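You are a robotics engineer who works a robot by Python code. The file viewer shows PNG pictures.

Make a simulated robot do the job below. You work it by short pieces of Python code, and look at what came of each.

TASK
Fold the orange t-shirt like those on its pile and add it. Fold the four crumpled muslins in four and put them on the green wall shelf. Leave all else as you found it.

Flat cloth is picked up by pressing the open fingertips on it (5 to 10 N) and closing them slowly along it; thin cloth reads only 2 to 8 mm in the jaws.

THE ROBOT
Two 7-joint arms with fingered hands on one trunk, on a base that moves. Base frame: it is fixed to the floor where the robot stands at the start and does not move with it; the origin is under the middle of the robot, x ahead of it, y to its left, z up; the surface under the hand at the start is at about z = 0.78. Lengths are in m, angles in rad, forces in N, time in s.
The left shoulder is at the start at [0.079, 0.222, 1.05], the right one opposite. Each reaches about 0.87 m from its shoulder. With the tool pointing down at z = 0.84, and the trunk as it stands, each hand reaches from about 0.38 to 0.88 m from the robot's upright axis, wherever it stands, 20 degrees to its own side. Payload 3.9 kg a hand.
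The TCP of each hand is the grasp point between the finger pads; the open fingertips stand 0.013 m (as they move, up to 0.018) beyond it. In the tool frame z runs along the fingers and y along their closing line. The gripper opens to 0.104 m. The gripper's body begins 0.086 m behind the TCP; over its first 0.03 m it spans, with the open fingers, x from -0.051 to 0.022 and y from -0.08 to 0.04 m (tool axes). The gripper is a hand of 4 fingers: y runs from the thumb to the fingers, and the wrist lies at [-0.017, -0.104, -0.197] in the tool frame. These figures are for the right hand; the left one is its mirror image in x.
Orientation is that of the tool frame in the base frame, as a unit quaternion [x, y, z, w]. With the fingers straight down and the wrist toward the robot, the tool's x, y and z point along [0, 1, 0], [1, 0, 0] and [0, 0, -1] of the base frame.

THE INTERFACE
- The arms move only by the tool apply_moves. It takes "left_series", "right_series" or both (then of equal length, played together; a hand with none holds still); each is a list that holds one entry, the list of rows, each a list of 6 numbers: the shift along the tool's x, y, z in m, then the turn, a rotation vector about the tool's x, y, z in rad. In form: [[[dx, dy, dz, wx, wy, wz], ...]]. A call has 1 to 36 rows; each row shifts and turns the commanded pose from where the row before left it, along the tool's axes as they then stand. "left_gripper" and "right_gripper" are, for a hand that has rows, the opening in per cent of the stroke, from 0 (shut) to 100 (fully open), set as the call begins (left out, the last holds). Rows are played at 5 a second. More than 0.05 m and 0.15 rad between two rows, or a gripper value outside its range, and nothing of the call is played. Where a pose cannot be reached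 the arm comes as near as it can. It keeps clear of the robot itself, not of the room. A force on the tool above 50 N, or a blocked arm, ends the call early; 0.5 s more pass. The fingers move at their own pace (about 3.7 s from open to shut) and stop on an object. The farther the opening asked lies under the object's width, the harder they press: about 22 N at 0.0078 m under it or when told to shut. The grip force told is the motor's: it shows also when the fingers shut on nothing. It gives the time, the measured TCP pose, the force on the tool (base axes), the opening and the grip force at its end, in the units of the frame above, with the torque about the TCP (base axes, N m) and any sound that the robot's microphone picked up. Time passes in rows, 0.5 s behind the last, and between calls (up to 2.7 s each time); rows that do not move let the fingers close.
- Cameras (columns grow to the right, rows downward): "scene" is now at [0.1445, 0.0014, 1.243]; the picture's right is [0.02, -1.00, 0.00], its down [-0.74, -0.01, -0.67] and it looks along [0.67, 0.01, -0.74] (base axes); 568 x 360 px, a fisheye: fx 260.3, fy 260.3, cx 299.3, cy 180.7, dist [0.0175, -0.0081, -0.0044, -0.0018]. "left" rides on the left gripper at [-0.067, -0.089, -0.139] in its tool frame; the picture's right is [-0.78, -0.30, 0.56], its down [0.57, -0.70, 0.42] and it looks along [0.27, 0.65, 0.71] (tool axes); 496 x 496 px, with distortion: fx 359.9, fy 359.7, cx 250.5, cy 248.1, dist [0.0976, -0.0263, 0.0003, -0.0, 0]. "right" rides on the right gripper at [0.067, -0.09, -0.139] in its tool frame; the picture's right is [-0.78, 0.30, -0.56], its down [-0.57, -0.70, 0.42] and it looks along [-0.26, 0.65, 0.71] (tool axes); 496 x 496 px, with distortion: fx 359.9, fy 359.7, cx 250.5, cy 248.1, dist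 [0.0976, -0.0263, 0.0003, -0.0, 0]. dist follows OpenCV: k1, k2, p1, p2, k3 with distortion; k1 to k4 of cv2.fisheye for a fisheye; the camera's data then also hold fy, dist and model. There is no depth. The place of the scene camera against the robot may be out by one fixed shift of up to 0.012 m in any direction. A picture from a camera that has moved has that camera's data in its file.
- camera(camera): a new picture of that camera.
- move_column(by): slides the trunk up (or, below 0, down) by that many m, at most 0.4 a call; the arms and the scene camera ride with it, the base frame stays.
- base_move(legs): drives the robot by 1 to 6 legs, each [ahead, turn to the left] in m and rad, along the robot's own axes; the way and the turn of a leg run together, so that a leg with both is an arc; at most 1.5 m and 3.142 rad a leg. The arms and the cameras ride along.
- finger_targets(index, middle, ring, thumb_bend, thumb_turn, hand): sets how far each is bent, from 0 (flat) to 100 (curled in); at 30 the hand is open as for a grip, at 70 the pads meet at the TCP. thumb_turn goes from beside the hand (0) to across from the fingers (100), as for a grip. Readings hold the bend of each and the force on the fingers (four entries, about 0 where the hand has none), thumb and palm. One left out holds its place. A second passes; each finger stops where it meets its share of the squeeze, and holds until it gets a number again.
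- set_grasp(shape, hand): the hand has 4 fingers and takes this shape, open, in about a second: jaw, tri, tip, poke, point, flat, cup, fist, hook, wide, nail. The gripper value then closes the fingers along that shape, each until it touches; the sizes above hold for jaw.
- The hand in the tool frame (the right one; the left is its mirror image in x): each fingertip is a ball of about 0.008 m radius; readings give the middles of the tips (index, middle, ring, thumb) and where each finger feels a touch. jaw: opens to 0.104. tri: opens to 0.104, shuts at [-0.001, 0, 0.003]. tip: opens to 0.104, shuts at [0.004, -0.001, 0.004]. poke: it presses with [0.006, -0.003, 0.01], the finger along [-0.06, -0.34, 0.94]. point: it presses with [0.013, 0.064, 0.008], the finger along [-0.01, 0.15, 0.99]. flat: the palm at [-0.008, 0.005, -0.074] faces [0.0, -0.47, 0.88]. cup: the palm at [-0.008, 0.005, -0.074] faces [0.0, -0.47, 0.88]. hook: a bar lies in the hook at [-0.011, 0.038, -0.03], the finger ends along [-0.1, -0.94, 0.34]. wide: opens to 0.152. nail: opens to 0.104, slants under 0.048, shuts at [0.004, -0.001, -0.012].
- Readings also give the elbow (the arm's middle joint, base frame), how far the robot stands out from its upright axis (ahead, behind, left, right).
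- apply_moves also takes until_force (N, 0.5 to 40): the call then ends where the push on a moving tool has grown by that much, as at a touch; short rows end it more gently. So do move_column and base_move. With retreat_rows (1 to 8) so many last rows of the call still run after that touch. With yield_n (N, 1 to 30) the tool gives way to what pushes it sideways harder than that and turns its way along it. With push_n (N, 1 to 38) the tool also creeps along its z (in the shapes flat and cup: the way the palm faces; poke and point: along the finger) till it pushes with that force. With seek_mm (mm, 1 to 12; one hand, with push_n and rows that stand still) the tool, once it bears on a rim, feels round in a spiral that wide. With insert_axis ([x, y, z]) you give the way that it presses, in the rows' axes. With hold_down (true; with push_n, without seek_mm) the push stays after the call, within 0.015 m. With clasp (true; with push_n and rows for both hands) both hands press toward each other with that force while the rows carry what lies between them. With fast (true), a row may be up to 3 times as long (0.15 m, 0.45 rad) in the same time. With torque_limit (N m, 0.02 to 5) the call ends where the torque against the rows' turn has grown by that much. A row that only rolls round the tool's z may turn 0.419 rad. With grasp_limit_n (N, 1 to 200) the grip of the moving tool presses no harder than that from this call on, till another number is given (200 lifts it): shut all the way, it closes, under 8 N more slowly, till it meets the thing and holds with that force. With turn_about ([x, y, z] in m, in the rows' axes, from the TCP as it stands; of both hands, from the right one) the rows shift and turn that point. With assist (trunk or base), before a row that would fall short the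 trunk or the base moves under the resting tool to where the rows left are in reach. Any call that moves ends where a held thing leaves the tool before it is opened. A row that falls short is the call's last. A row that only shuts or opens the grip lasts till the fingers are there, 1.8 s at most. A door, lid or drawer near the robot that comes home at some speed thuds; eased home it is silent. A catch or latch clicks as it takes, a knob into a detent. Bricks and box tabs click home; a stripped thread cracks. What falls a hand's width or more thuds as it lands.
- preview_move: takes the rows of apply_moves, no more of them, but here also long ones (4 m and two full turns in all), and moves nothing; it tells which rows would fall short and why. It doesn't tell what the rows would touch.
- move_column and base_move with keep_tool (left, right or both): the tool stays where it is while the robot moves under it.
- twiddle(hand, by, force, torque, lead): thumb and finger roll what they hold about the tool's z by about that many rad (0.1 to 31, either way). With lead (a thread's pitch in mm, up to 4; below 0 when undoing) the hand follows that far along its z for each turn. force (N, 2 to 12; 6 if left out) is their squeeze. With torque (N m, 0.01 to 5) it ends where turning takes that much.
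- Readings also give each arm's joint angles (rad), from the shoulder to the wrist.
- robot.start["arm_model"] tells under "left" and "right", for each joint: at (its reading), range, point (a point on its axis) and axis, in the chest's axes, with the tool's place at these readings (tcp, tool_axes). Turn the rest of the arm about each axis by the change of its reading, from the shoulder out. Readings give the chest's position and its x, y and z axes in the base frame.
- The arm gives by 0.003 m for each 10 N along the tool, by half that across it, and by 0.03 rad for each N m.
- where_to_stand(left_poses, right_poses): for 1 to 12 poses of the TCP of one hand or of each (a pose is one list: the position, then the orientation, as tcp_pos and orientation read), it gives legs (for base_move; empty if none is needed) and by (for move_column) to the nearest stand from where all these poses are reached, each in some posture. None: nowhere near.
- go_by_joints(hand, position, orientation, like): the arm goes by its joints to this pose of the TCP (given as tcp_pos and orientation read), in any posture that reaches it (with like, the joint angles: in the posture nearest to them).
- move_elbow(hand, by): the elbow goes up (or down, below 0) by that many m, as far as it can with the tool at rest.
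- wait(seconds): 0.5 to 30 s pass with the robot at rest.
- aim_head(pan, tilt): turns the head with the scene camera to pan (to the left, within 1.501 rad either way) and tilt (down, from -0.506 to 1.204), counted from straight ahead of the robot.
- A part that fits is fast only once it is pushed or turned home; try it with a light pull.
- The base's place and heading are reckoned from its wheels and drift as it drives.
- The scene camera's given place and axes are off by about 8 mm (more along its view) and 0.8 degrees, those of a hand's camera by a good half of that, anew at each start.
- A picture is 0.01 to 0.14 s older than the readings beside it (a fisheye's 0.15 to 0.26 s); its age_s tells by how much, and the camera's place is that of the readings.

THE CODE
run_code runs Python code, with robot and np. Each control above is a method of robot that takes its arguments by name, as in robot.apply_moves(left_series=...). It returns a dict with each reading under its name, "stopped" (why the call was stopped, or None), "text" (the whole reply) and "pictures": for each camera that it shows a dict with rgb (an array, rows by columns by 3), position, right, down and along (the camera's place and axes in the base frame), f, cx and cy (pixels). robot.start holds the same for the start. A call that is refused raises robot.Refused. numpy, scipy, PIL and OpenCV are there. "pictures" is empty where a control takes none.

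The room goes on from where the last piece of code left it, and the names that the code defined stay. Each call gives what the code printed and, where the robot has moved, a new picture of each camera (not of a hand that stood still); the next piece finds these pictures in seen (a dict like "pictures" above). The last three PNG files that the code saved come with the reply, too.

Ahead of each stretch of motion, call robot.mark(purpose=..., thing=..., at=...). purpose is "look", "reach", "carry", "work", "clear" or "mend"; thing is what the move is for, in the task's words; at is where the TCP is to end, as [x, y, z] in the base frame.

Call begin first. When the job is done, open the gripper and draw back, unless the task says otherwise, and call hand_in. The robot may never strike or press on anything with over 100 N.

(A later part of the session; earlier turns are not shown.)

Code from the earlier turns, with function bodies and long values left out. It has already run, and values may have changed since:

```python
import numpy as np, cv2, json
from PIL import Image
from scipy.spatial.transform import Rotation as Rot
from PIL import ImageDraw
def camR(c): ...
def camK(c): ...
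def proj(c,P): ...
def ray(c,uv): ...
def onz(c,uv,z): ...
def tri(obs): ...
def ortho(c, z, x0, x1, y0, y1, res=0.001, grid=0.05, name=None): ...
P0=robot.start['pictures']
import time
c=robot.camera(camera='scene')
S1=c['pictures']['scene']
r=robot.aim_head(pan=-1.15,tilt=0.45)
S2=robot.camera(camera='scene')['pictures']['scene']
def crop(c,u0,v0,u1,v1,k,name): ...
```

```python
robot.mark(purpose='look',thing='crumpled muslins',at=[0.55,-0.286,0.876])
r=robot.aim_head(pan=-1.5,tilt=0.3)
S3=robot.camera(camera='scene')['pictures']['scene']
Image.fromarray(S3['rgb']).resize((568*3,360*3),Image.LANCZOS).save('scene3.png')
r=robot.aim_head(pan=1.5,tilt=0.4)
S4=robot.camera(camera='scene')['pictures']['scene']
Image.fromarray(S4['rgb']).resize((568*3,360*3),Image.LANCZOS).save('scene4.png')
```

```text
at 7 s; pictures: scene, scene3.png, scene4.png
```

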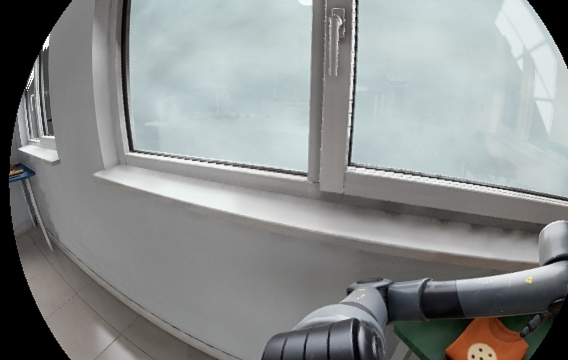

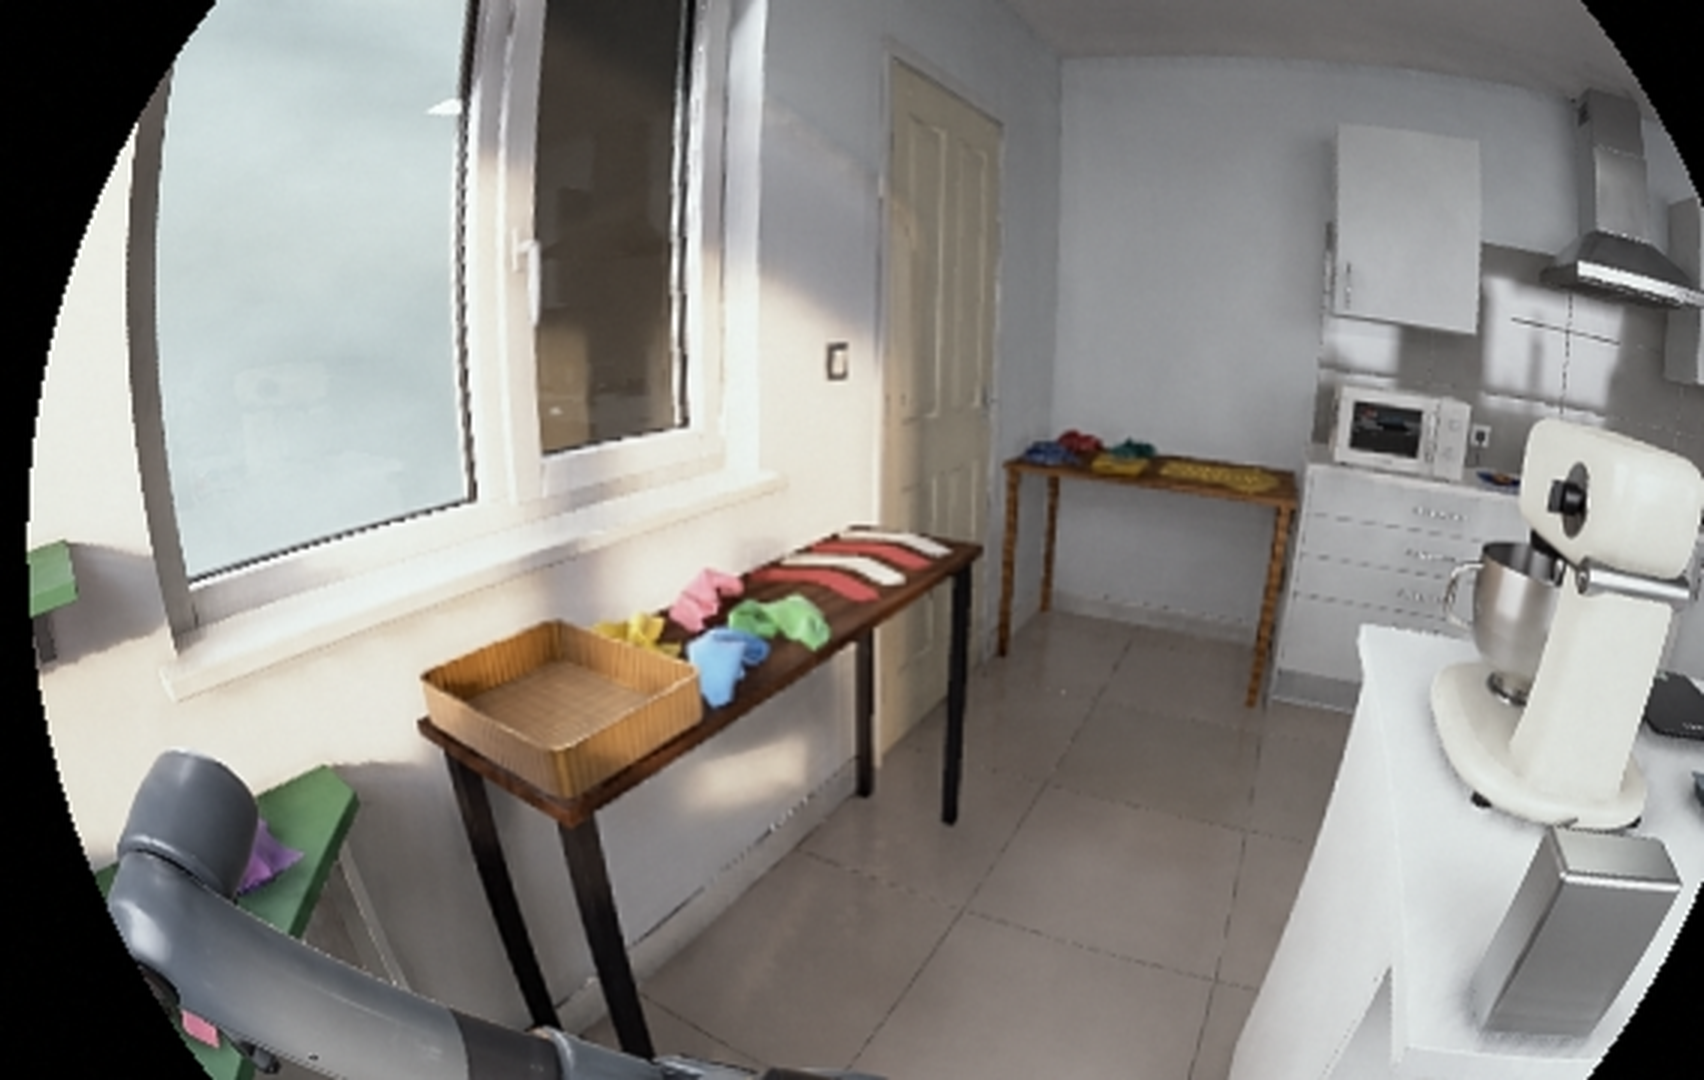

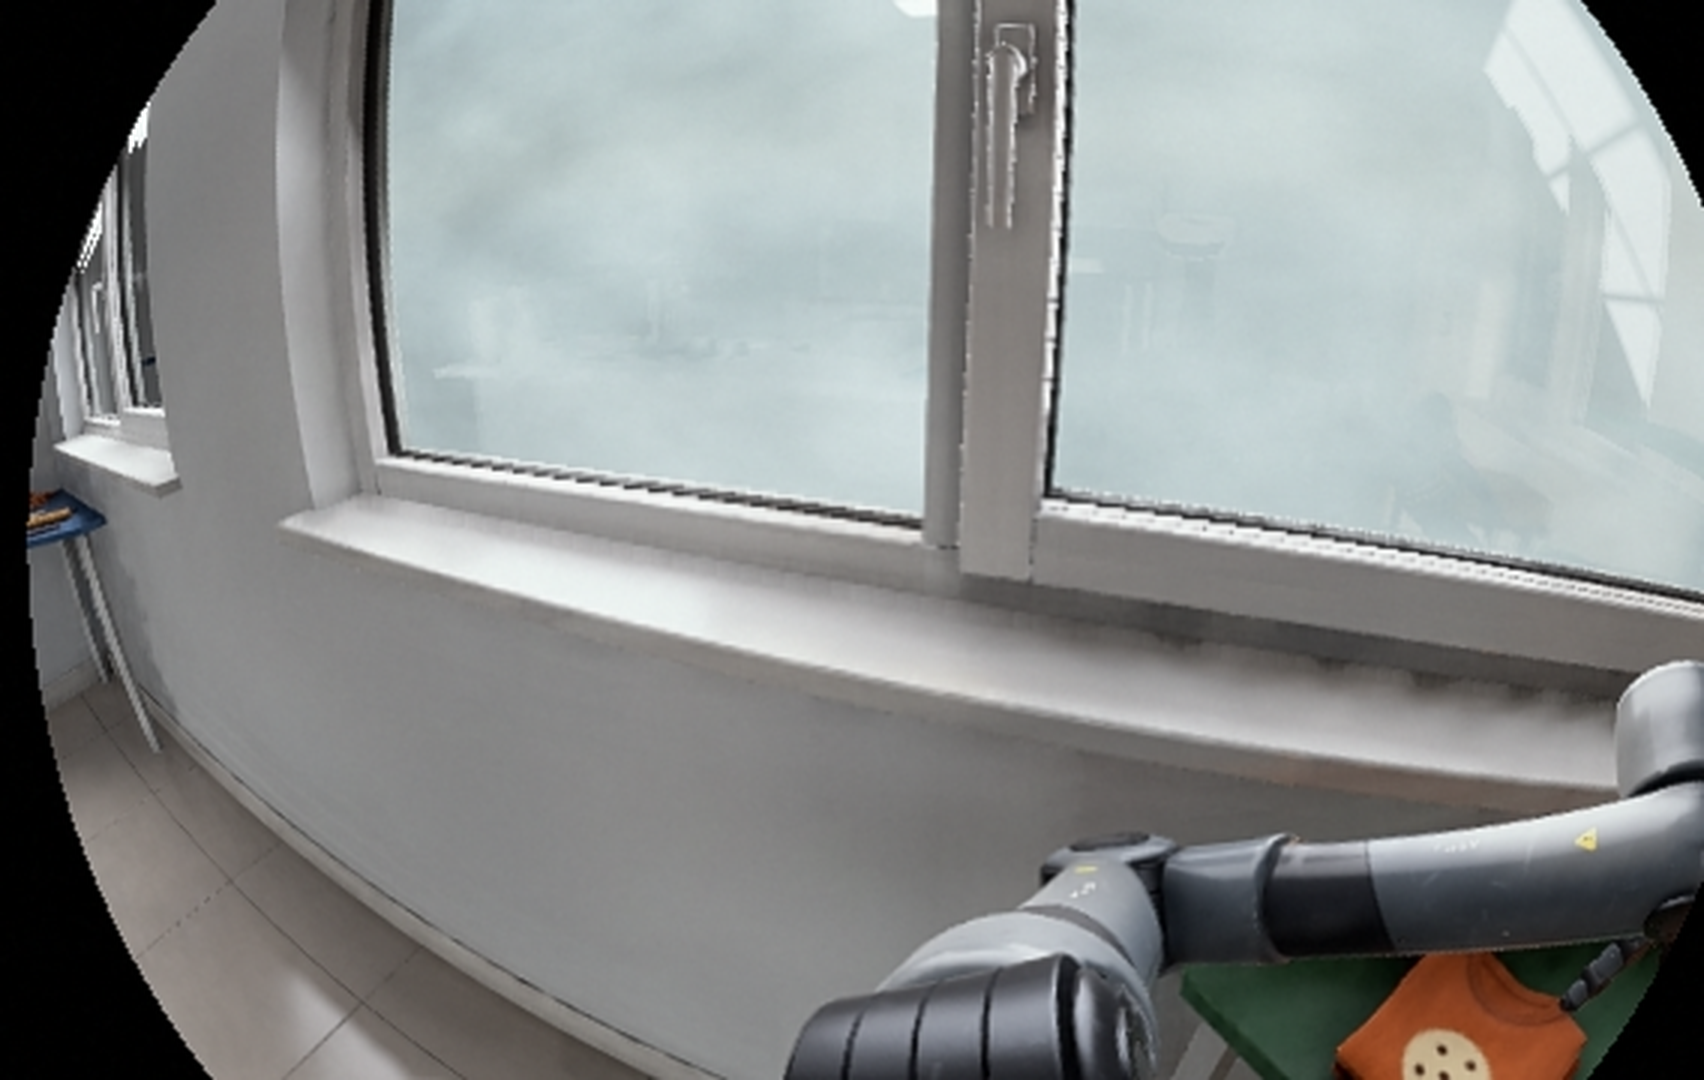

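```python
np.set_printoptions(precision=4,suppress=True,linewidth=160)
S0=P0['scene']
print('logo',tri([(S0,np.array([866/3-.33,414/3-.33])),(P0['left'],np.array([438.5,69.]))]))
print('hem near',tri([(S0,np.array([1167/3-.33,459/3-.33])),(P0['right'],np.array([203,192.]))]))
print('collar near',tri([(S0,np.array([723/3-.33,486/3-.33])),(P0['left'],np.array([377,232.]))]))
print('collar far',tri([(S0,np.array([704/3-.33,417/3-.33])),(P0['left'],np.array([296,192.]))]))
print('pile collar tip',tri([(S0,np.array([571/3-.33,484/3-.33])),(P0['left'],np.array([304,313.]))]))
print('pile corner',tri([(S0,np.array([614/3-.33,488/3-.33])),(P0['left'],np.array([315,320.]))]))
def px3(c,pts,z): return onz(c,np.array(pts)/3-.33,z)
print('table',px3(S0,[(820,215),(322,787),(272,745),(1385,485),(800,672)],0.78))
print('table S1',px3(S1,[(530,647),(1100,681)],0.78))
print('table S2',px3(S2,[(593,590),(622,617),(385,662)],0.78))
print('brown table floor',px3(S3,[(950,825),(865,797)],0.0), px3(S0,[(1350,895),(1367,772),(620,975),(1255,755)],0))
print('brown top',px3(S3,[(420,722),(570,820),(983,545)],0.75))
print('island',px3(S3,[(1362,627),(1393,970),(1400,1050)],0.9))
```

```text
logo (array([0.7653, 0.0437, 0.7567]), [array([ 0. , -0.2]), array([0.2, 0.5])])
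hem near (array([ 0.6977, -0.2466,  0.7705]), [array([-0.5, -2. ]), array([-2.4,  5.9])])
collar near (array([0.6576, 0.1766, 0.7509]), [array([-1.5,  1.7]), array([ 0.9, -6.8])])
collar far (array([0.7814, 0.2217, 0.7343]), [array([-1. ,  1.6]), array([-0.4, -5.1])])
pile collar tip (array([0.5587, 0.2524, 0.8588]), [array([ 2.9, -1.6]), array([-4.8, 12.4])])
pile corner (array([0.5739, 0.243 , 0.831 ]), [array([-2.9,  1.1]), array([ 5.7, -9.7])])
table [[ 1.2088  0.1315  0.78  ]
 [ 0.313   0.4375  0.78  ]
 [ 0.3394  0.5105  0.78  ]
 [ 0.654  -0.4771  0.78  ]
 [ 0.4434  0.0758  0.78  ]]
table S1 [[ 1.2454  0.1483  0.78  ]
 [ 0.8898 -0.5911  0.78  ]]
table S2 [[ 0.8426 -0.7404  0.78  ]
 [ 0.7544 -0.7043  0.78  ]
 [ 0.9725 -0.4657  0.78  ]]
brown table floor [[ 0.043  -1.7949  0.    ]
 [ 0.2822 -1.9084  0.    ]] [[ 0.4595 -0.7825  0.    ]
 [ 0.6983 -0.8905  0.    ]
 [ 0.3487  0.4458  0.    ]
 [ 0.7559 -0.6533  0.    ]]
brown top [[ 0.8332 -0.9384  0.75  ]
 [ 0.4896 -0.7737  0.75  ]
 [-0.0145 -1.8912  0.75  ]]
island [[-0.5299 -1.0533  0.9   ]
 [-0.2575 -0.4421  0.9   ]
 [-0.2329 -0.372   0.9   ]]
at 7 s; pictures: none, as the robot has not moved
```

```python
def onplane(c,uv,n,d0):
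    d=ray(c,uv); t=(d0-c['position']@n)/(d@n); return c['position']+d*t[:,None]
ZT=0.775
A=px3(S0,[(820,215),(1100,283),(1370,352)],ZT); B=px3(S1,[(530,647),(800,667),(1100,681)],ZT); C=px3(S2,[(593,590),(385,662),(80,770)],ZT)
print(A,B,C)
def fitline(P):
    m=P[:,:2].mean(0);u,s_,vt=np.linalg.svd(P[:,:2]-m);d=vt[0];n=np.array([d[1],-d[0]]);n*=np.sign(n@m);return np.r_[n,0],n@m
for X in (A,B,C): print(fitline(X))
nb,db=fitline(B)
L=px3(S0,[(820,215),(620,365),(500,462),(330,640)],ZT); print('left wall',fitline(L))
F=px3(S0,[(322,787),(800,672),(1100,575),(1385,485)],ZT); print('front',fitline(F),np.arctan2(*fitline(F)[0][1::-1]))
bk=onplane(S1,np.array([(640,393),(1040,400)])/3-.33,nb,db); print('shelf back',bk)
zs=bk[:,2].mean()
fr=px3(S1,[(560,431),(1069,440)],zs); print('shelf front',fr, db-fr@nb)
print('front bottom',onplane(S1,np.array([(560,446),(1069,458)])/3-.33,nb,(fr@nb).mean()))
print('brackets',onplane(S1,np.array([(689,486),(989,495)])/3-.33,nb,db-0.01))
print('right sill',onplane(S1,np.array([(1105,545),(1108,572),(1125,520)])/3-.33,nb,db-0.03))
nl,dl=fitline(L)
print('left sill',onplane(S0,np.array([(688,168),(640,163),(690,195)])/3-.33,nl,dl),onplane(S0,np.array([(688,168),(690,195)])/3-.33,nl,dl-0.05))
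print(onplane(S4,np.array([(280,523),(1000,710),(1600,790),(315,508)])/3-.33,nl,dl-0.05))
```

```text
[[ 1.2203  0.1329  0.775 ]
 [ 1.0246 -0.2411  0.775 ]
 [ 0.9116 -0.5876  0.775 ]] [[ 1.256   0.1501  0.775 ]
 [ 1.077  -0.2328  0.775 ]
 [ 0.8969 -0.5964  0.775 ]] [[ 0.85   -0.7468  0.775 ]
 [ 0.9812 -0.4693  0.775 ]
 [ 1.2058 -0.0235  0.775 ]]
(array([ 0.9184, -0.3957,  0.    ]), np.float64(1.0580823654672975))
(array([ 0.9012, -0.4333,  0.    ]), np.float64(1.068380879274231))
(array([ 0.8969, -0.4423,  0.    ]), np.float64(1.0907121120885317))
left wall (array([0.4353, 0.9003, 0.    ]), np.float64(0.652625086709098))
front (array([0.9364, 0.3509, 0.    ]), np.float64(0.4488902574657409)) 0.3585650641180402
shelf back [[ 1.1573 -0.0586  1.1505]
 [ 0.9435 -0.5033  1.145 ]]
shelf front [[ 0.964   0.0311  1.1477]
 [ 0.7328 -0.4108  1.1477]] [0.213 0.23 ]
front bottom [[ 0.9551  0.032   1.134 ]
 [ 0.7395 -0.4163  1.1293]]
brackets [[ 1.1214 -0.1101  1.032 ]
 [ 0.9589 -0.4481  1.0297]]
right sill [[ 0.8794 -0.5673  0.9782]
 [ 0.8764 -0.5736  0.9435]
 [ 0.8701 -0.5867  1.0106]]
left sill [[0.9821 0.25   0.945 ]
 [0.9165 0.2817 0.9788]
 [0.9792 0.2514 0.9124]] [[0.9109 0.2289 0.9703]
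 [0.9083 0.2302 0.9405]]
[[-0.8323  1.0719  0.9469]
 [ 0.1693  0.5875  0.9496]
 [ 0.6104  0.3742  0.9586]
 [-0.6915  1.0038  0.9904]]
at 7 s; pictures: none, as the robot has not moved
```

```python
st=dict(robot.start)
def upd(r):
    global st
    for k,v in r.items():
        if k not in('pictures',): st[k]=v
    if r.get('stopped'): print('STOPPED:',r['stopped'])
    return r
def pic(n): return robot.camera(camera=n)['pictures'][n]
LOG=[]
def snap(names=('scene','left','right')):
    d={n:pic(n) for n in names}; d['st']=dict(st); LOG.append(d); return d
robot.mark(purpose='look',thing='orange t-shirt and its pile',at=[0.55,0.259,1.06])
upd(robot.aim_head(pan=0.0,tilt=0.85))
r=upd(robot.move_column(by=0.15))
print(r['text'])
V=snap()
crop(V['scene'],120,40,480,300,4,'a.png')
crop(V['left'],0,0,496,496,2,'b.png')
crop(V['right'],0,0,496,496,2,'c.png')
```

```text
clock: 11.5
left_tcp_pos: [0.5505, 0.2591, 1.0591]
left_orientation: [0.709, 0.705, 0.001, -0.001]
left_ft_force: [-0.1, -0.1, 0.1]
left_torque: [0.01, 0.0, 0.01]
left_opening: 0.1037
left_gripper_force: 0.1
left_shape: jaw
left_bend: [30.0, 30.0, 30.0, 30.0, 98.0]
left_finger forces: [0.0, 0.1, 0.1, 0.0, 0.1, 0.0]
left_fingertips: [[-0.0118, 0.0594, 0.0031], [0.011, 0.0598, 0.0034], [0.0354, 0.0597, 0.0005], [0.0007, -0.0603, 0.0013]]
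left_joint angles: [0.447, 0.901, -0.169, 2.222, 0.761, -1.698, 0.703]
left_elbow: [0.21, 0.4349, 1.0501]
right_tcp_pos: [0.552, -0.2858, 1.0252]
right_orientation: [0.708, 0.706, 0.003, 0.002]
right_ft_force: [-0.1, -0.1, -0.1]
right_torque: [0.01, -0.02, 0.0]
right_opening: 0.1037
right_gripper_force: 0.2
right_shape: jaw
right_bend: [30.0, 30.0, 30.0, 30.0, 98.0]
right_finger forces: [0.0, 0.1, 0.0, 0.0, 0.0, 0.0]
right_fingertips: [[0.0122, 0.059, 0.0033], [-0.011, 0.0594, 0.0035], [-0.0355, 0.0596, 0.0001], [0.0002, -0.0594, 0.0013]]
right_joint angles: [0.347, 0.586, -0.028, 2.173, 0.506, -1.766, 0.429]
right_elbow: [0.2, -0.374, 0.983]
trunk travel left (down, up): [-0.651, 0.289]
robot x, y, heading: [-0.003, -0.0031, -0.004]
stands out: [0.63, 0.24, 0.51, 0.45]
chest position: [0.0007, -0.0001, 1.1972]
chest axes: [[1.0, 0.0, -0.0006], [0.0, 1.0, 0.0], [0.0006, 0.0, 1.0]]
head pan, tilt: [0.0, 0.852]
at 11 s; pictures: scene, right, left, a.png, b.png, c.png
```

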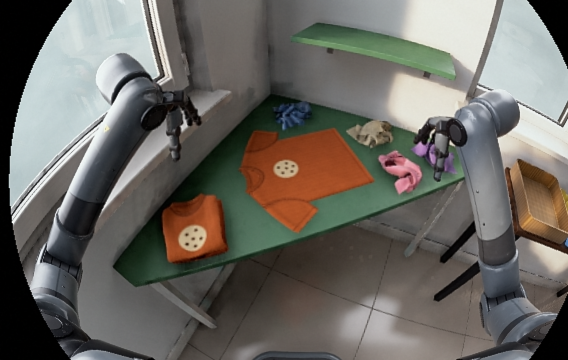

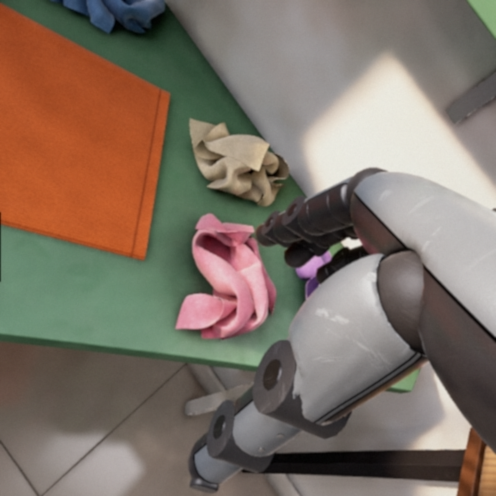

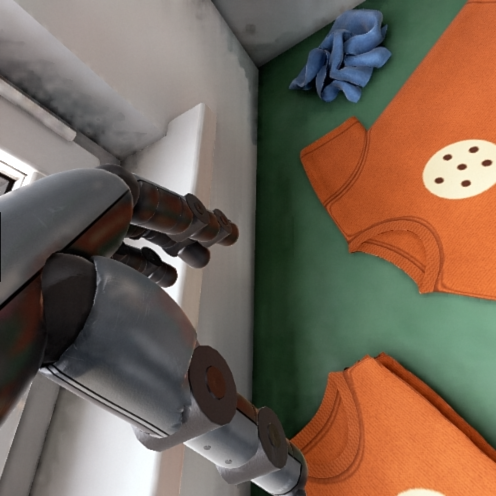

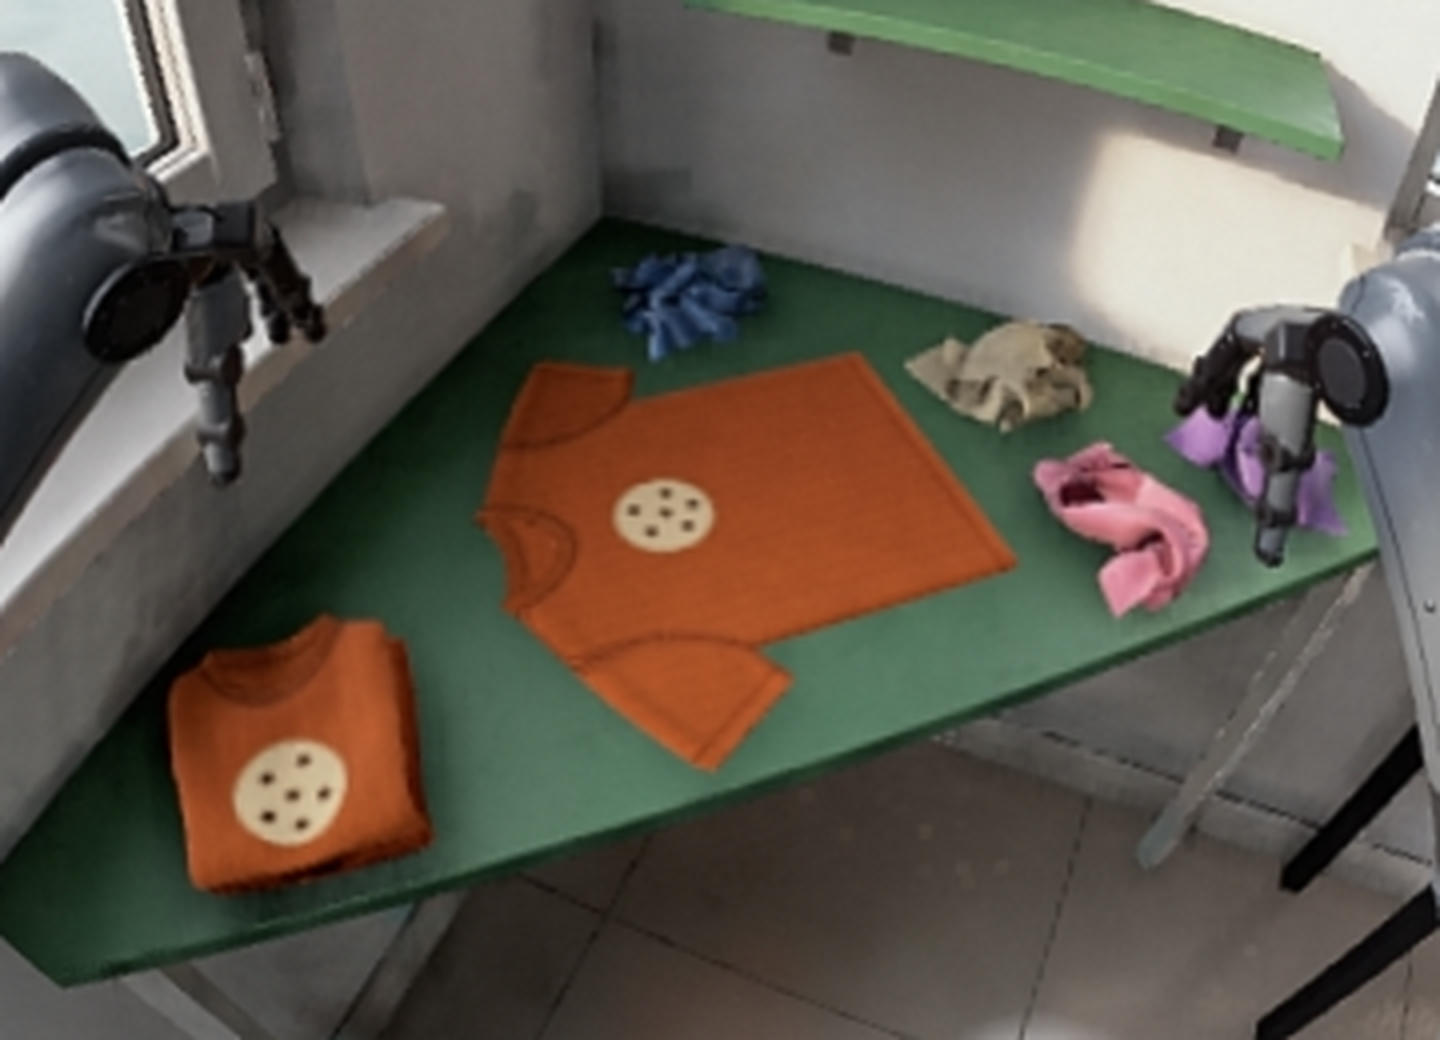

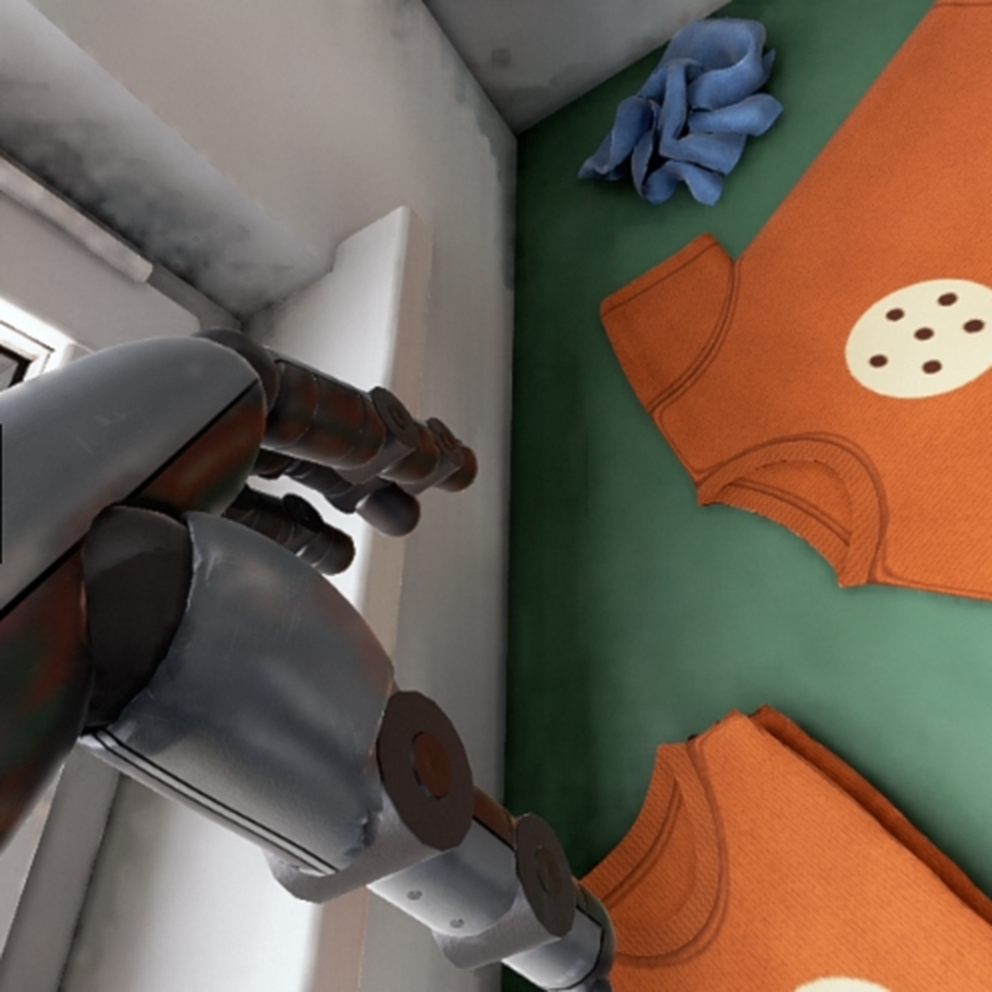

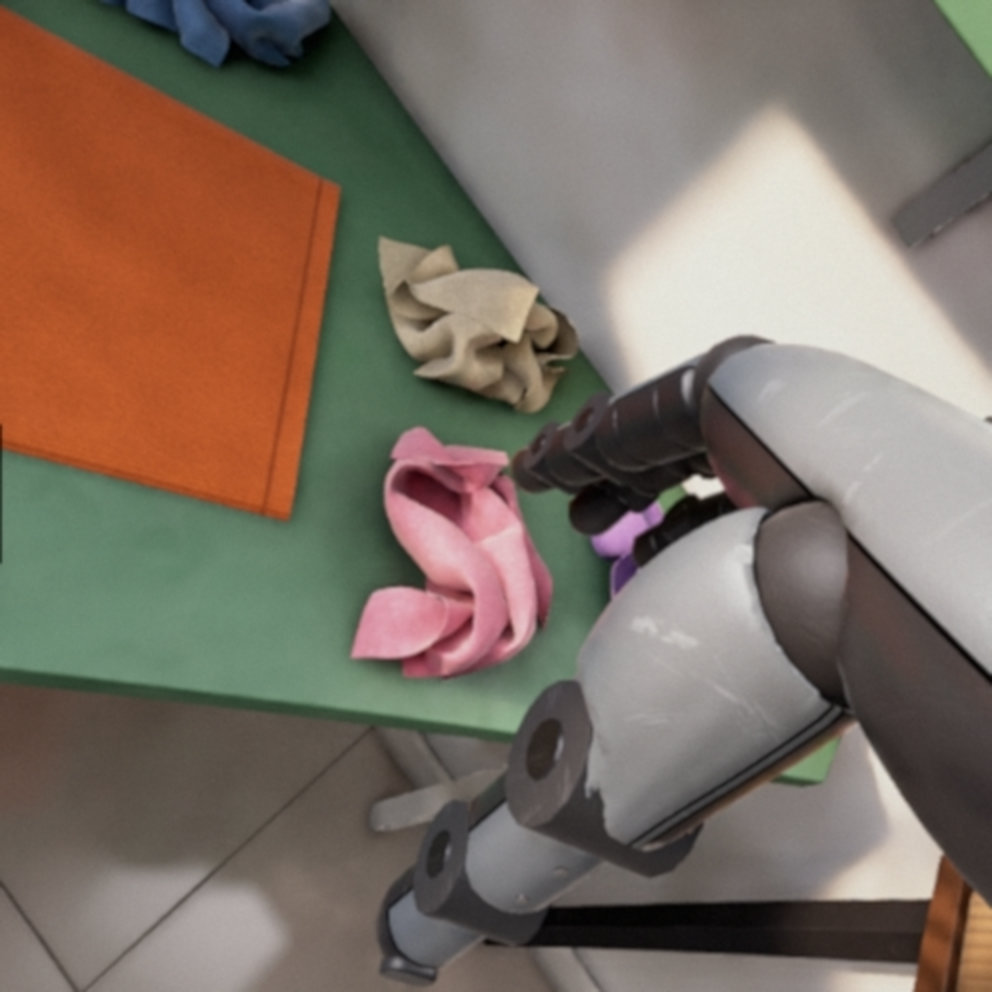

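```python
from scipy.optimize import least_squares
from scipy import ndimage as ndi
def refine_corner(c,uv,win=3):
    im=c['rgb'].astype(np.float32); g=(im[...,0]-im[...,1])/(im.sum(-1)+30)*600
    g=cv2.GaussianBlur(g,(0,0),0.7)
    p=np.array([[uv]],np.float32)
    cv2.cornerSubPix(g,p,(win,win),(-1,-1),(3,40,0.01)); return p[0,0].astype(float)
def refine_dot(c,uv,r=3):
    g=c['rgb'][...,1].astype(float); uv=np.array(uv,float)
    for _ in range(5):
        u,v=np.round(uv).astype(int); p=g[v-r:v+r+1,u-r:u+r+1]; w=np.clip(np.percentile(p,80)-p-10,0,None)
        yy,xx=np.mgrid[v-r:v+r+1,u-r:u+r+1]; uv=np.array([(w*xx).sum(),(w*yy).sum()])/w.sum()
    return uv
V0=P0; V1=V
def a3(p): return np.array(p)/3-.33
def a4(p): return np.array(p)/4+np.array([120,40])-.375
def a2(p): return np.array(p)/2-.25
obs=[] # (camname, cam, pointname, uv)
def add(n,c,name,uv,kind='c',win=3):
    q=refine_corner(c,uv,win) if kind=='c' else refine_dot(c,uv,win) if kind=='d' else np.array(uv,float)
    if np.linalg.norm(q-uv)>2.5: print('far',n,name,q-uv); q=np.array(uv,float)
    obs.append((n,c,name,q))
for name,p in dict(hn=(1167,459),hf=(1030,304),sn1=(903,615),sn2=(977,541),sf1=(761,308),sf2=(840,312)).items(): add('scene',V0['scene'],name,a3(p))
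add('scene',V0['scene'],'d0',a3((866,414)),'d',2)
for name,p in dict(hn=(1018,566),hf=(860,352),sn1=(713,772),sn2=(793,679),sf1=(538,362),sf2=(634,370)).items(): add('scene',V1['scene'],name,a4(p))
add('scene',V1['scene'],'d0',a4((665,513)),'d',2)
for name,p in dict(sf1=(250,82),sf2=(312,33),cf=(296,192),cn=(377,232)).items(): add('left',V0['left'],name,np.array(p,float),'c',4)
for name,p in dict(d0=(438,69),d1=(409,91),d2=(442,88),d3=(470,59),d4=(454,46),d5=(421,61)).items(): add('left',V0['left'],name,np.array(p,float),'d',7)
for name,p in dict(sf1=(600,303),sf2=(707,233),cf=(699,504),cn=(840,587)).items(): add('left',V1['left'],name,a2(p),'c',4)
for name,p in dict(d0=(924,333),d1=(878,360),d2=(932,366),d3=(973,326),d4=(947,299),d5=(895,314)).items(): add('left',V1['left'],name,a2(p),'d',6)
for name,p in dict(hn=(203,192),hf=(215,5)).items(): add('right',V0['right'],name,np.array(p,float),'c',4)
for name,p in dict(hn=(291,519),hf=(340,185)).items(): add('right',V1['right'],name,a2(p),'c',4)
CAL={n:np.zeros(6) for n in('scene','left','right')}
def cal(c,n,x=None):
    x=CAL[n] if x is None else x
    R=camR(c); R2=R@Rot.from_rotvec(x[:3]).as_matrix()
    d=dict(c); d['position']=c['position']+R@x[3:]; d['right'],d['down'],d['along']=R2.T; return d
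names=sorted({o[2] for o in obs})
def BA(zprior=(0.78,0.02),extra=[]):
    names=sorted({o[2] for o in obs})
    x0=[np.zeros(18),[0.775]]
    for nm in names:
        o=[o for o in obs if o[2]==nm][0]; x0.append(onz(o[1],o[3],0.775)[0,:2])
    x0=np.concatenate(x0); ix={'scene':0,'left':6,'right':12}
    def f(x):
        r=[]
        for n,c,nm,uv in obs:
            i=19+2*names.index(nm); r+=list((proj(cal(c,n,x[ix[n]:ix[n]+6]),[x[i],x[i+1],x[18]])-uv)/0.7)
        for n,c,P,uv,sg in extra: r+=list((proj(cal(c,n,x[ix[n]:ix[n]+6]),P)-uv)/sg)
        r+=list(x[0:3]/0.009)+list(x[3:6]/0.007)
        for i in(6,12): r+=list(x[i:i+3]/0.006)+list(x[i+3:i+6]/0.004)
        r.append((x[18]-zprior[0])/zprior[1]); return np.array(r)
    s_=least_squares(f,x0,loss='soft_l1'); x=s_.x
    return {n:x[i:i+6] for n,i in ix.items()},x[18],{nm:x[19+2*i:21+2*i] for i,nm in enumerate(names)},s_.fun
C_,z_,PT,res=BA()
print(C_,z_); print(PT); print(np.round(res*0.7,1))
```

```text
{'scene': array([ 0.0087,  0.0011, -0.0145, -0.0045,  0.0014, -0.0009]), 'left': array([-0.0025,  0.0043,  0.0005,  0.0069, -0.0066,  0.0008]), 'right': array([-0.006 , -0.0044, -0.0017, -0.0029, -0.0015, -0.0035])} 0.7829858890372612
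{'cf': array([0.7244, 0.2101]), 'cn': array([0.6316, 0.1729]), 'd0': array([0.7381, 0.0484]), 'd1': array([0.74  , 0.0754]), 'd2': array([0.7162, 0.0593]), 'd3': array([0.7237, 0.0296]), 'd4': array([0.7489, 0.0266]), 'd5': array([0.7613, 0.0501]), 'hf': array([ 0.9669, -0.1314]), 'hn': array([ 0.687, -0.239]), 'sf1': array([0.944 , 0.1823]), 'sf2': array([0.9294, 0.0875]), 'sn1': array([0.4974, 0.005 ]), 'sn2': array([ 0.5763, -0.0515])}
[ 0.1  0.  -0.5  0.1 -0.1  0.1 -0.2  0.1  0.1  0.1 -0.   0.6 -0.6  0.5  0.7 -0.1  0.1 -0.6  0.1 -0.1  0.2 -0.1  0.3 -0.6 -0.1 -0.2 -0.2 -0.   0.   0.8  0.4
  0.5 -0.  -0.3 -0.  -0.4  0.  -0.1  0.1 -0.   0.  -0.  -0.   0.1 -0.   0.1  0.1  0.   0.1 -0.4 -0.3 -0.7 -0.   0.4 -0.   0.6 -0.  -0.1 -0.1  0.  -0.   0.
  0.  -0.1  0.  -0.1 -0.1 -0.   0.2 -0.4 -0.1 -0.1 -0.4  0.2  0.1  0.4  0.7  0.1 -1.1 -0.4  0.1 -0.1 -0.3  0.5  0.1  1.2 -1.2  0.1 -0.7 -0.5 -0.2 -0.5 -0.3
 -0.6  0.1]
at 11 s; pictures: none, as the robot has not moved
```

```python
CAL.update(C_)
def pic(n): return cal(robot.camera(camera=n)['pictures'][n],n)
for n in('scene','left','right'): V1[n]=cal(V1[n],n)
V0={n:cal(P0[n],n) for n in P0}
TH=0.36
U=np.array([np.cos(TH),np.sin(TH),0]);W=np.array([-np.sin(TH),np.cos(TH),0]);Z=np.array([0,0,1.])
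def T(u,v,z): return u*U+v*W+z*Z
def uvz(P):
    P=np.asarray(P,float)
    if P.shape[-1]==2: return np.stack([P@U[:2],P@W[:2]],-1)
    return np.stack([P@U,P@W,P[...,2]],-1)
def orthoT(c,z,u0,u1,v0,v1,res=0.001,grid=0.05,name=None,marks=()):
    us=np.arange(u1,u0,-res); vs=np.arange(v1,v0,-res)
    A,B=np.meshgrid(us,vs,indexing='ij')
    uv=proj(c,A[...,None]*U+B[...,None]*W+z*Z).astype(np.float32)
    I=Image.fromarray(cv2.remap(c['rgb'],uv[...,0],uv[...,1],cv2.INTER_CUBIC))
    d=ImageDraw.Draw(I,'RGBA')
    if grid:
        for x in np.arange(np.ceil(u0/grid)*grid,u1,grid):
            r=(u1-x)/res; d.line([(0,r),(len(vs),r)],fill=(255,255,255,55)); d.text((2,r-10),'%.2f'%x,fill=(255,255,0,255))
        for y in np.arange(np.ceil(v0/grid)*grid,v1,grid):
            r=(v1-y)/res; d.line([(r,0),(r,len(us))],fill=(255,255,255,55)); d.text((r+2,2),'%.2f'%y,fill=(255,255,0,255))
    for m in marks:
        a,b=(v1-m[1])/res,(u1-m[0])/res; d.ellipse([a-3,b-3,a+3,b+3],outline=(0,255,255,255))
    if name: I.save(name)
    return I
for k,v in PT.items(): print(k,uvz(v))
# pile points by stereo
for nm,pl1,pl0,ps1,ps0 in [('collar tip',(658,745),(252,338),(322,615),(571,484)),('corner',(737,709),(304,313),(378,621),(614,488))]:
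    P,e=tri([(V1['left'],a2(pl1)),(V0['left'],np.array(pl0,float)),(V1['scene'],a4(ps1)),(V0['scene'],a3(ps0))]); print(nm,uvz(P),e)
P,e=tri([(V1['scene'],refine_dot(V1['scene'],a4((292,795)),2)),(V0['scene'],refine_dot(V0['scene'],a3((526,628)),2))]); print('pile logo',uvz(P),e)
orthoT(V1['scene'],0.783,0.4,1.2,-0.95,0.35,0.001,0.05,'a.png')
```

```text
cf [ 0.752  -0.0585]
cn [ 0.6521 -0.0607]
d0 [ 0.7078 -0.2147]
d1 [ 0.7191 -0.1901]
d2 [ 0.6912 -0.1968]
d3 [ 0.6878 -0.2272]
d4 [ 0.7102 -0.239 ]
d5 [ 0.7302 -0.2213]
hf [ 0.8586 -0.4636]
hn [ 0.5587 -0.4657]
sf1 [ 0.9477 -0.1619]
sf2 [ 0.9007 -0.2455]
sn1 [ 0.4672 -0.1706]
sn2 [ 0.5212 -0.2512]
collar tip [0.6601 0.0649 0.8184] [array([ 1.2, -0.7]), array([-0.2, -2.3]), array([0.2, 0.1]), array([-1.2,  0.4])]
corner [0.6385 0.0247 0.8201] [array([1.3, 0.8]), array([-2.4, -3. ]), array([0. , 0.2]), array([-0.2,  0.3])]
pile logo [0.5166 0.1041 0.8157] [array([ 0.1, -0.1]), array([-0.1,  0.1])]
at 11 s; pictures: a.png
```

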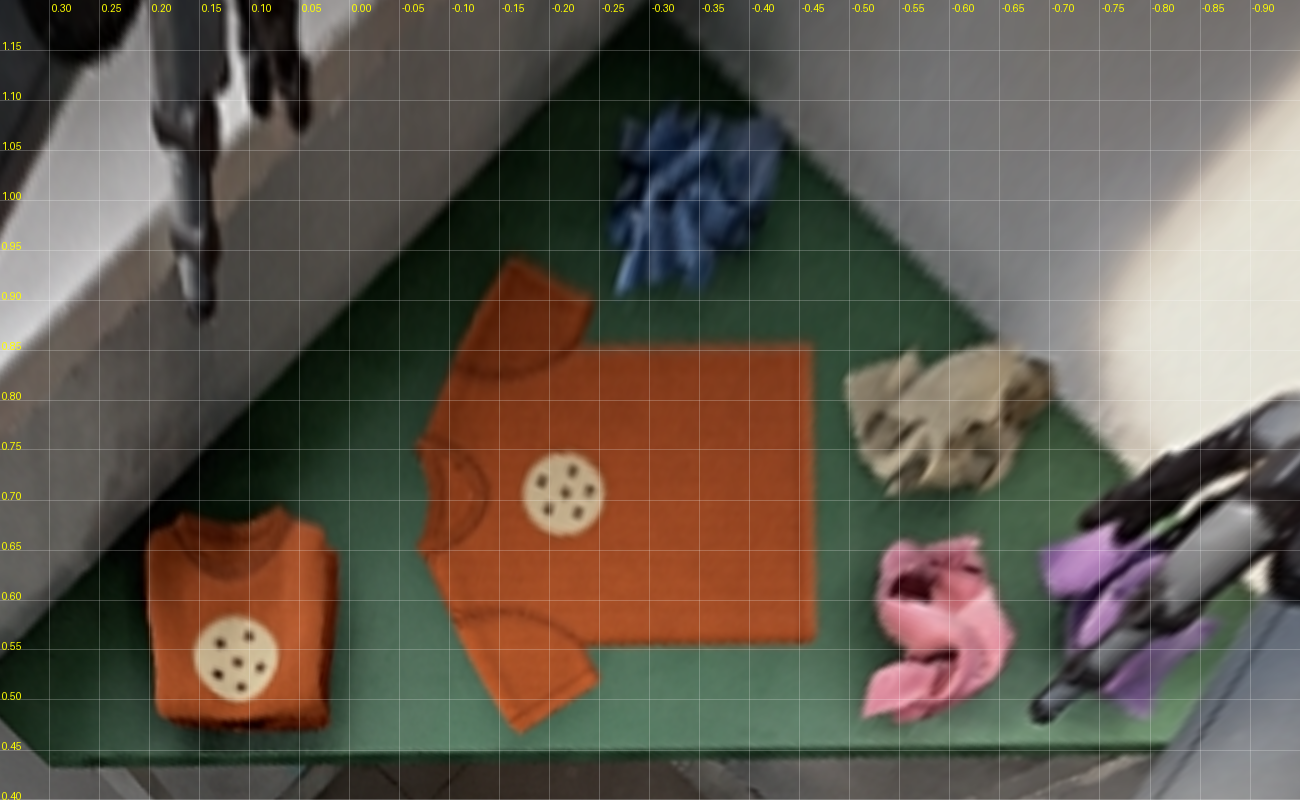

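```python
robot.mark(purpose='look',thing='room to stand at the table',at=[0.552,-0.286,1.025])
upd(robot.aim_head(pan=-1.5,tilt=0.6))
S5=pic('scene'); S3c=cal(S3,'scene')
crop(S5,200,0,568,360,3,'a.png')
r=robot.preview_move(left_series=[[[0,-0.12,0,0,0,0]]],right_series=[[[0.1,-0.12,0,0,0,0]]]); print(r)
```

```text
{'stopped': None, 'text': 'left hand would fall short: row 1 (row 1: joint 4, 6 at its end (1 is at the shoulder); short by 0.029 m and 0.0 rad; another posture of the arm reaches the last pose; with assist the robot looks for a place from which the rows are in reach)\nright hand would fall short: row 1 (row 1: joint 4, 6 at its end (1 is at the shoulder); short by 0.026 m and 0.0 rad; another posture of the arm reaches the last pose; with assist the robot looks for a place from which the rows are in reach)\nleft fingertips at the last pose, as now bent (base frame): [[0.489, 0.247, 1.057], [0.49, 0.27, 1.056], [0.49, 0.294, 1.06], [0.37, 0.26, 1.059]]\nright fingertips at the last pose, as now bent (base frame): [[0.491, -0.174, 1.023], [0.492, -0.197, 1.022], [0.492, -0.221, 1.026], [0.372, -0.186, 1.024]]', 'left hand would fall short': 'row 1 (row 1: joint 4, 6 at its end (1 is at the shoulder); short by 0.029 m and 0.0 rad; another posture of the arm reaches the last pose; with assist the robot looks for a place from which the rows are in reach)', 'right hand would fall short': 'row 1 (row 1: joint 4, 6 at its end (1 is at the shoulder); short by 0.026 m and 0.0 rad; another posture of the arm reaches the last pose; with assist the robot looks for a place from which the rows are in reach)', 'left fingertips at the last pose, as now bent (base frame)': [[0.489, 0.247, 1.057], [0.49, 0.27, 1.056], [0.49, 0.294, 1.06], [0.37, 0.26, 1.059]], 'right fingertips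 at the last pose, as now bent (base frame)': [[0.491, -0.174, 1.023], [0.492, -0.197, 1.022], [0.492, -0.221, 1.026], [0.372, -0.186, 1.024]], 'pictures': {}}
at 13 s; pictures: scene, a.png
```

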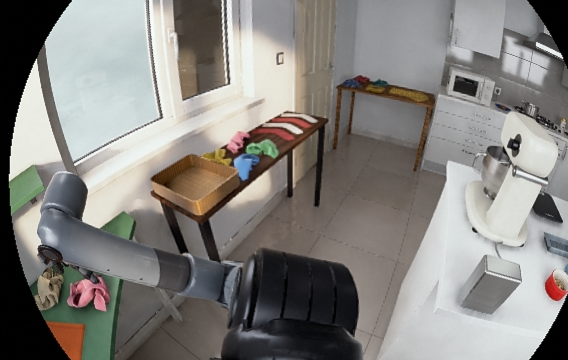

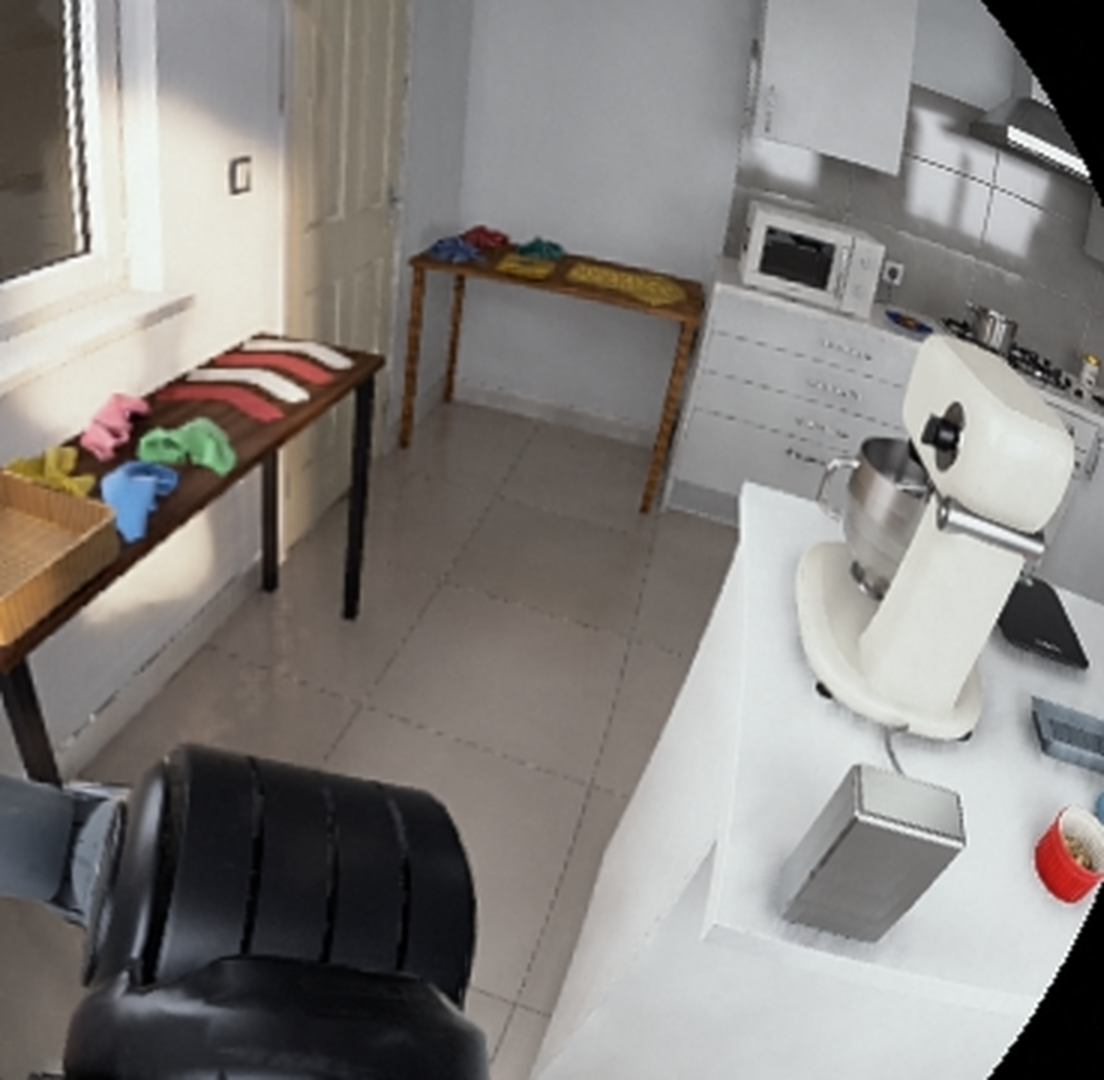

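```python
def b3(p): return np.array(p)/3-.33+np.array([200,0])
for nm,p3,p5 in [('far corner',(1362,627),(743,483)),('box top L',(1563,876),(857,812)),('box top back',(1551,829),(853,766)),('box top R',(1681,884),(966,842)),('box bottom L',(1479,1030),(783,915)),('near corner',(1400,1049),(707,930))]:
    print(nm,tri([(S3c,a3(p3)),(S5,b3(p5))]))
print('brown corner',tri([(S3c,a3((570,820))),(S5,np.array([202,222.]))]))
AM=robot.start['arm_model']
def fk(h,q):
    m=AM[h]; R=np.eye(3); t=np.zeros(3); pts=[];axs=[]
    for i in range(7):
        p=np.array(m['point'][i]);a=np.array(m['axis'][i]);a=a/np.linalg.norm(a)
        pts.append(R@p+t);axs.append(R@a)
        Ri=Rot.from_rotvec(a*(q[i]-m['at'][i])).as_matrix()
        t=R@(p-Ri@p)+t; R=R@Ri
    return R@np.array(m['tcp'])+t, R@np.array(m['tool_axes']).T, np.array(pts),np.array(axs)
for h in('left','right'):
    p,R,pts,ax=fk(h,st[h+'_joint angles']); print(p+st['chest position'],R,pts[3]+st['chest position'])
```

```text
far corner (array([-0.5449, -1.0865,  0.906 ]), [array([-0.1, -0.4]), array([0.1, 0.4])])
box top L (array([-0.3028, -0.3806,  1.0333]), [array([-0.2,  0. ]), array([0.1, 0.1])])
box top back (array([-0.3049, -0.4097,  1.0478]), [array([-0.5, -0.2]), array([0.4, 0.3])])
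box top R (array([-0.3923, -0.3409,  1.035 ]), [array([0. , 0.2]), array([-0. , -0.1])])
box bottom L (array([-0.3228, -0.3912,  0.8796]), [array([0.1, 0.4]), array([-0. , -0.3])])
near corner (array([-0.222 , -0.3639,  0.9211]), [array([0.5, 0.6]), array([-0.3, -0.6])])
brown corner (array([ 0.4592, -0.7331,  0.7866]), [array([ 0.4, -0.3]), array([-0.4,  0.3])])
[0.5502 0.2588 1.0606] [[ 0.0051  1.      0.0021]
 [ 1.     -0.0051  0.0047]
 [ 0.0048  0.0021 -1.    ]] [0.2101 0.4351 1.0508]
[ 0.5516 -0.286   1.0266] [[ 0.0019  1.      0.0088]
 [ 1.     -0.0019  0.0011]
 [ 0.0011  0.0088 -1.    ]] [ 0.2001 -0.3741  0.9828]
at 13 s; pictures: none, as the robot has not moved
```

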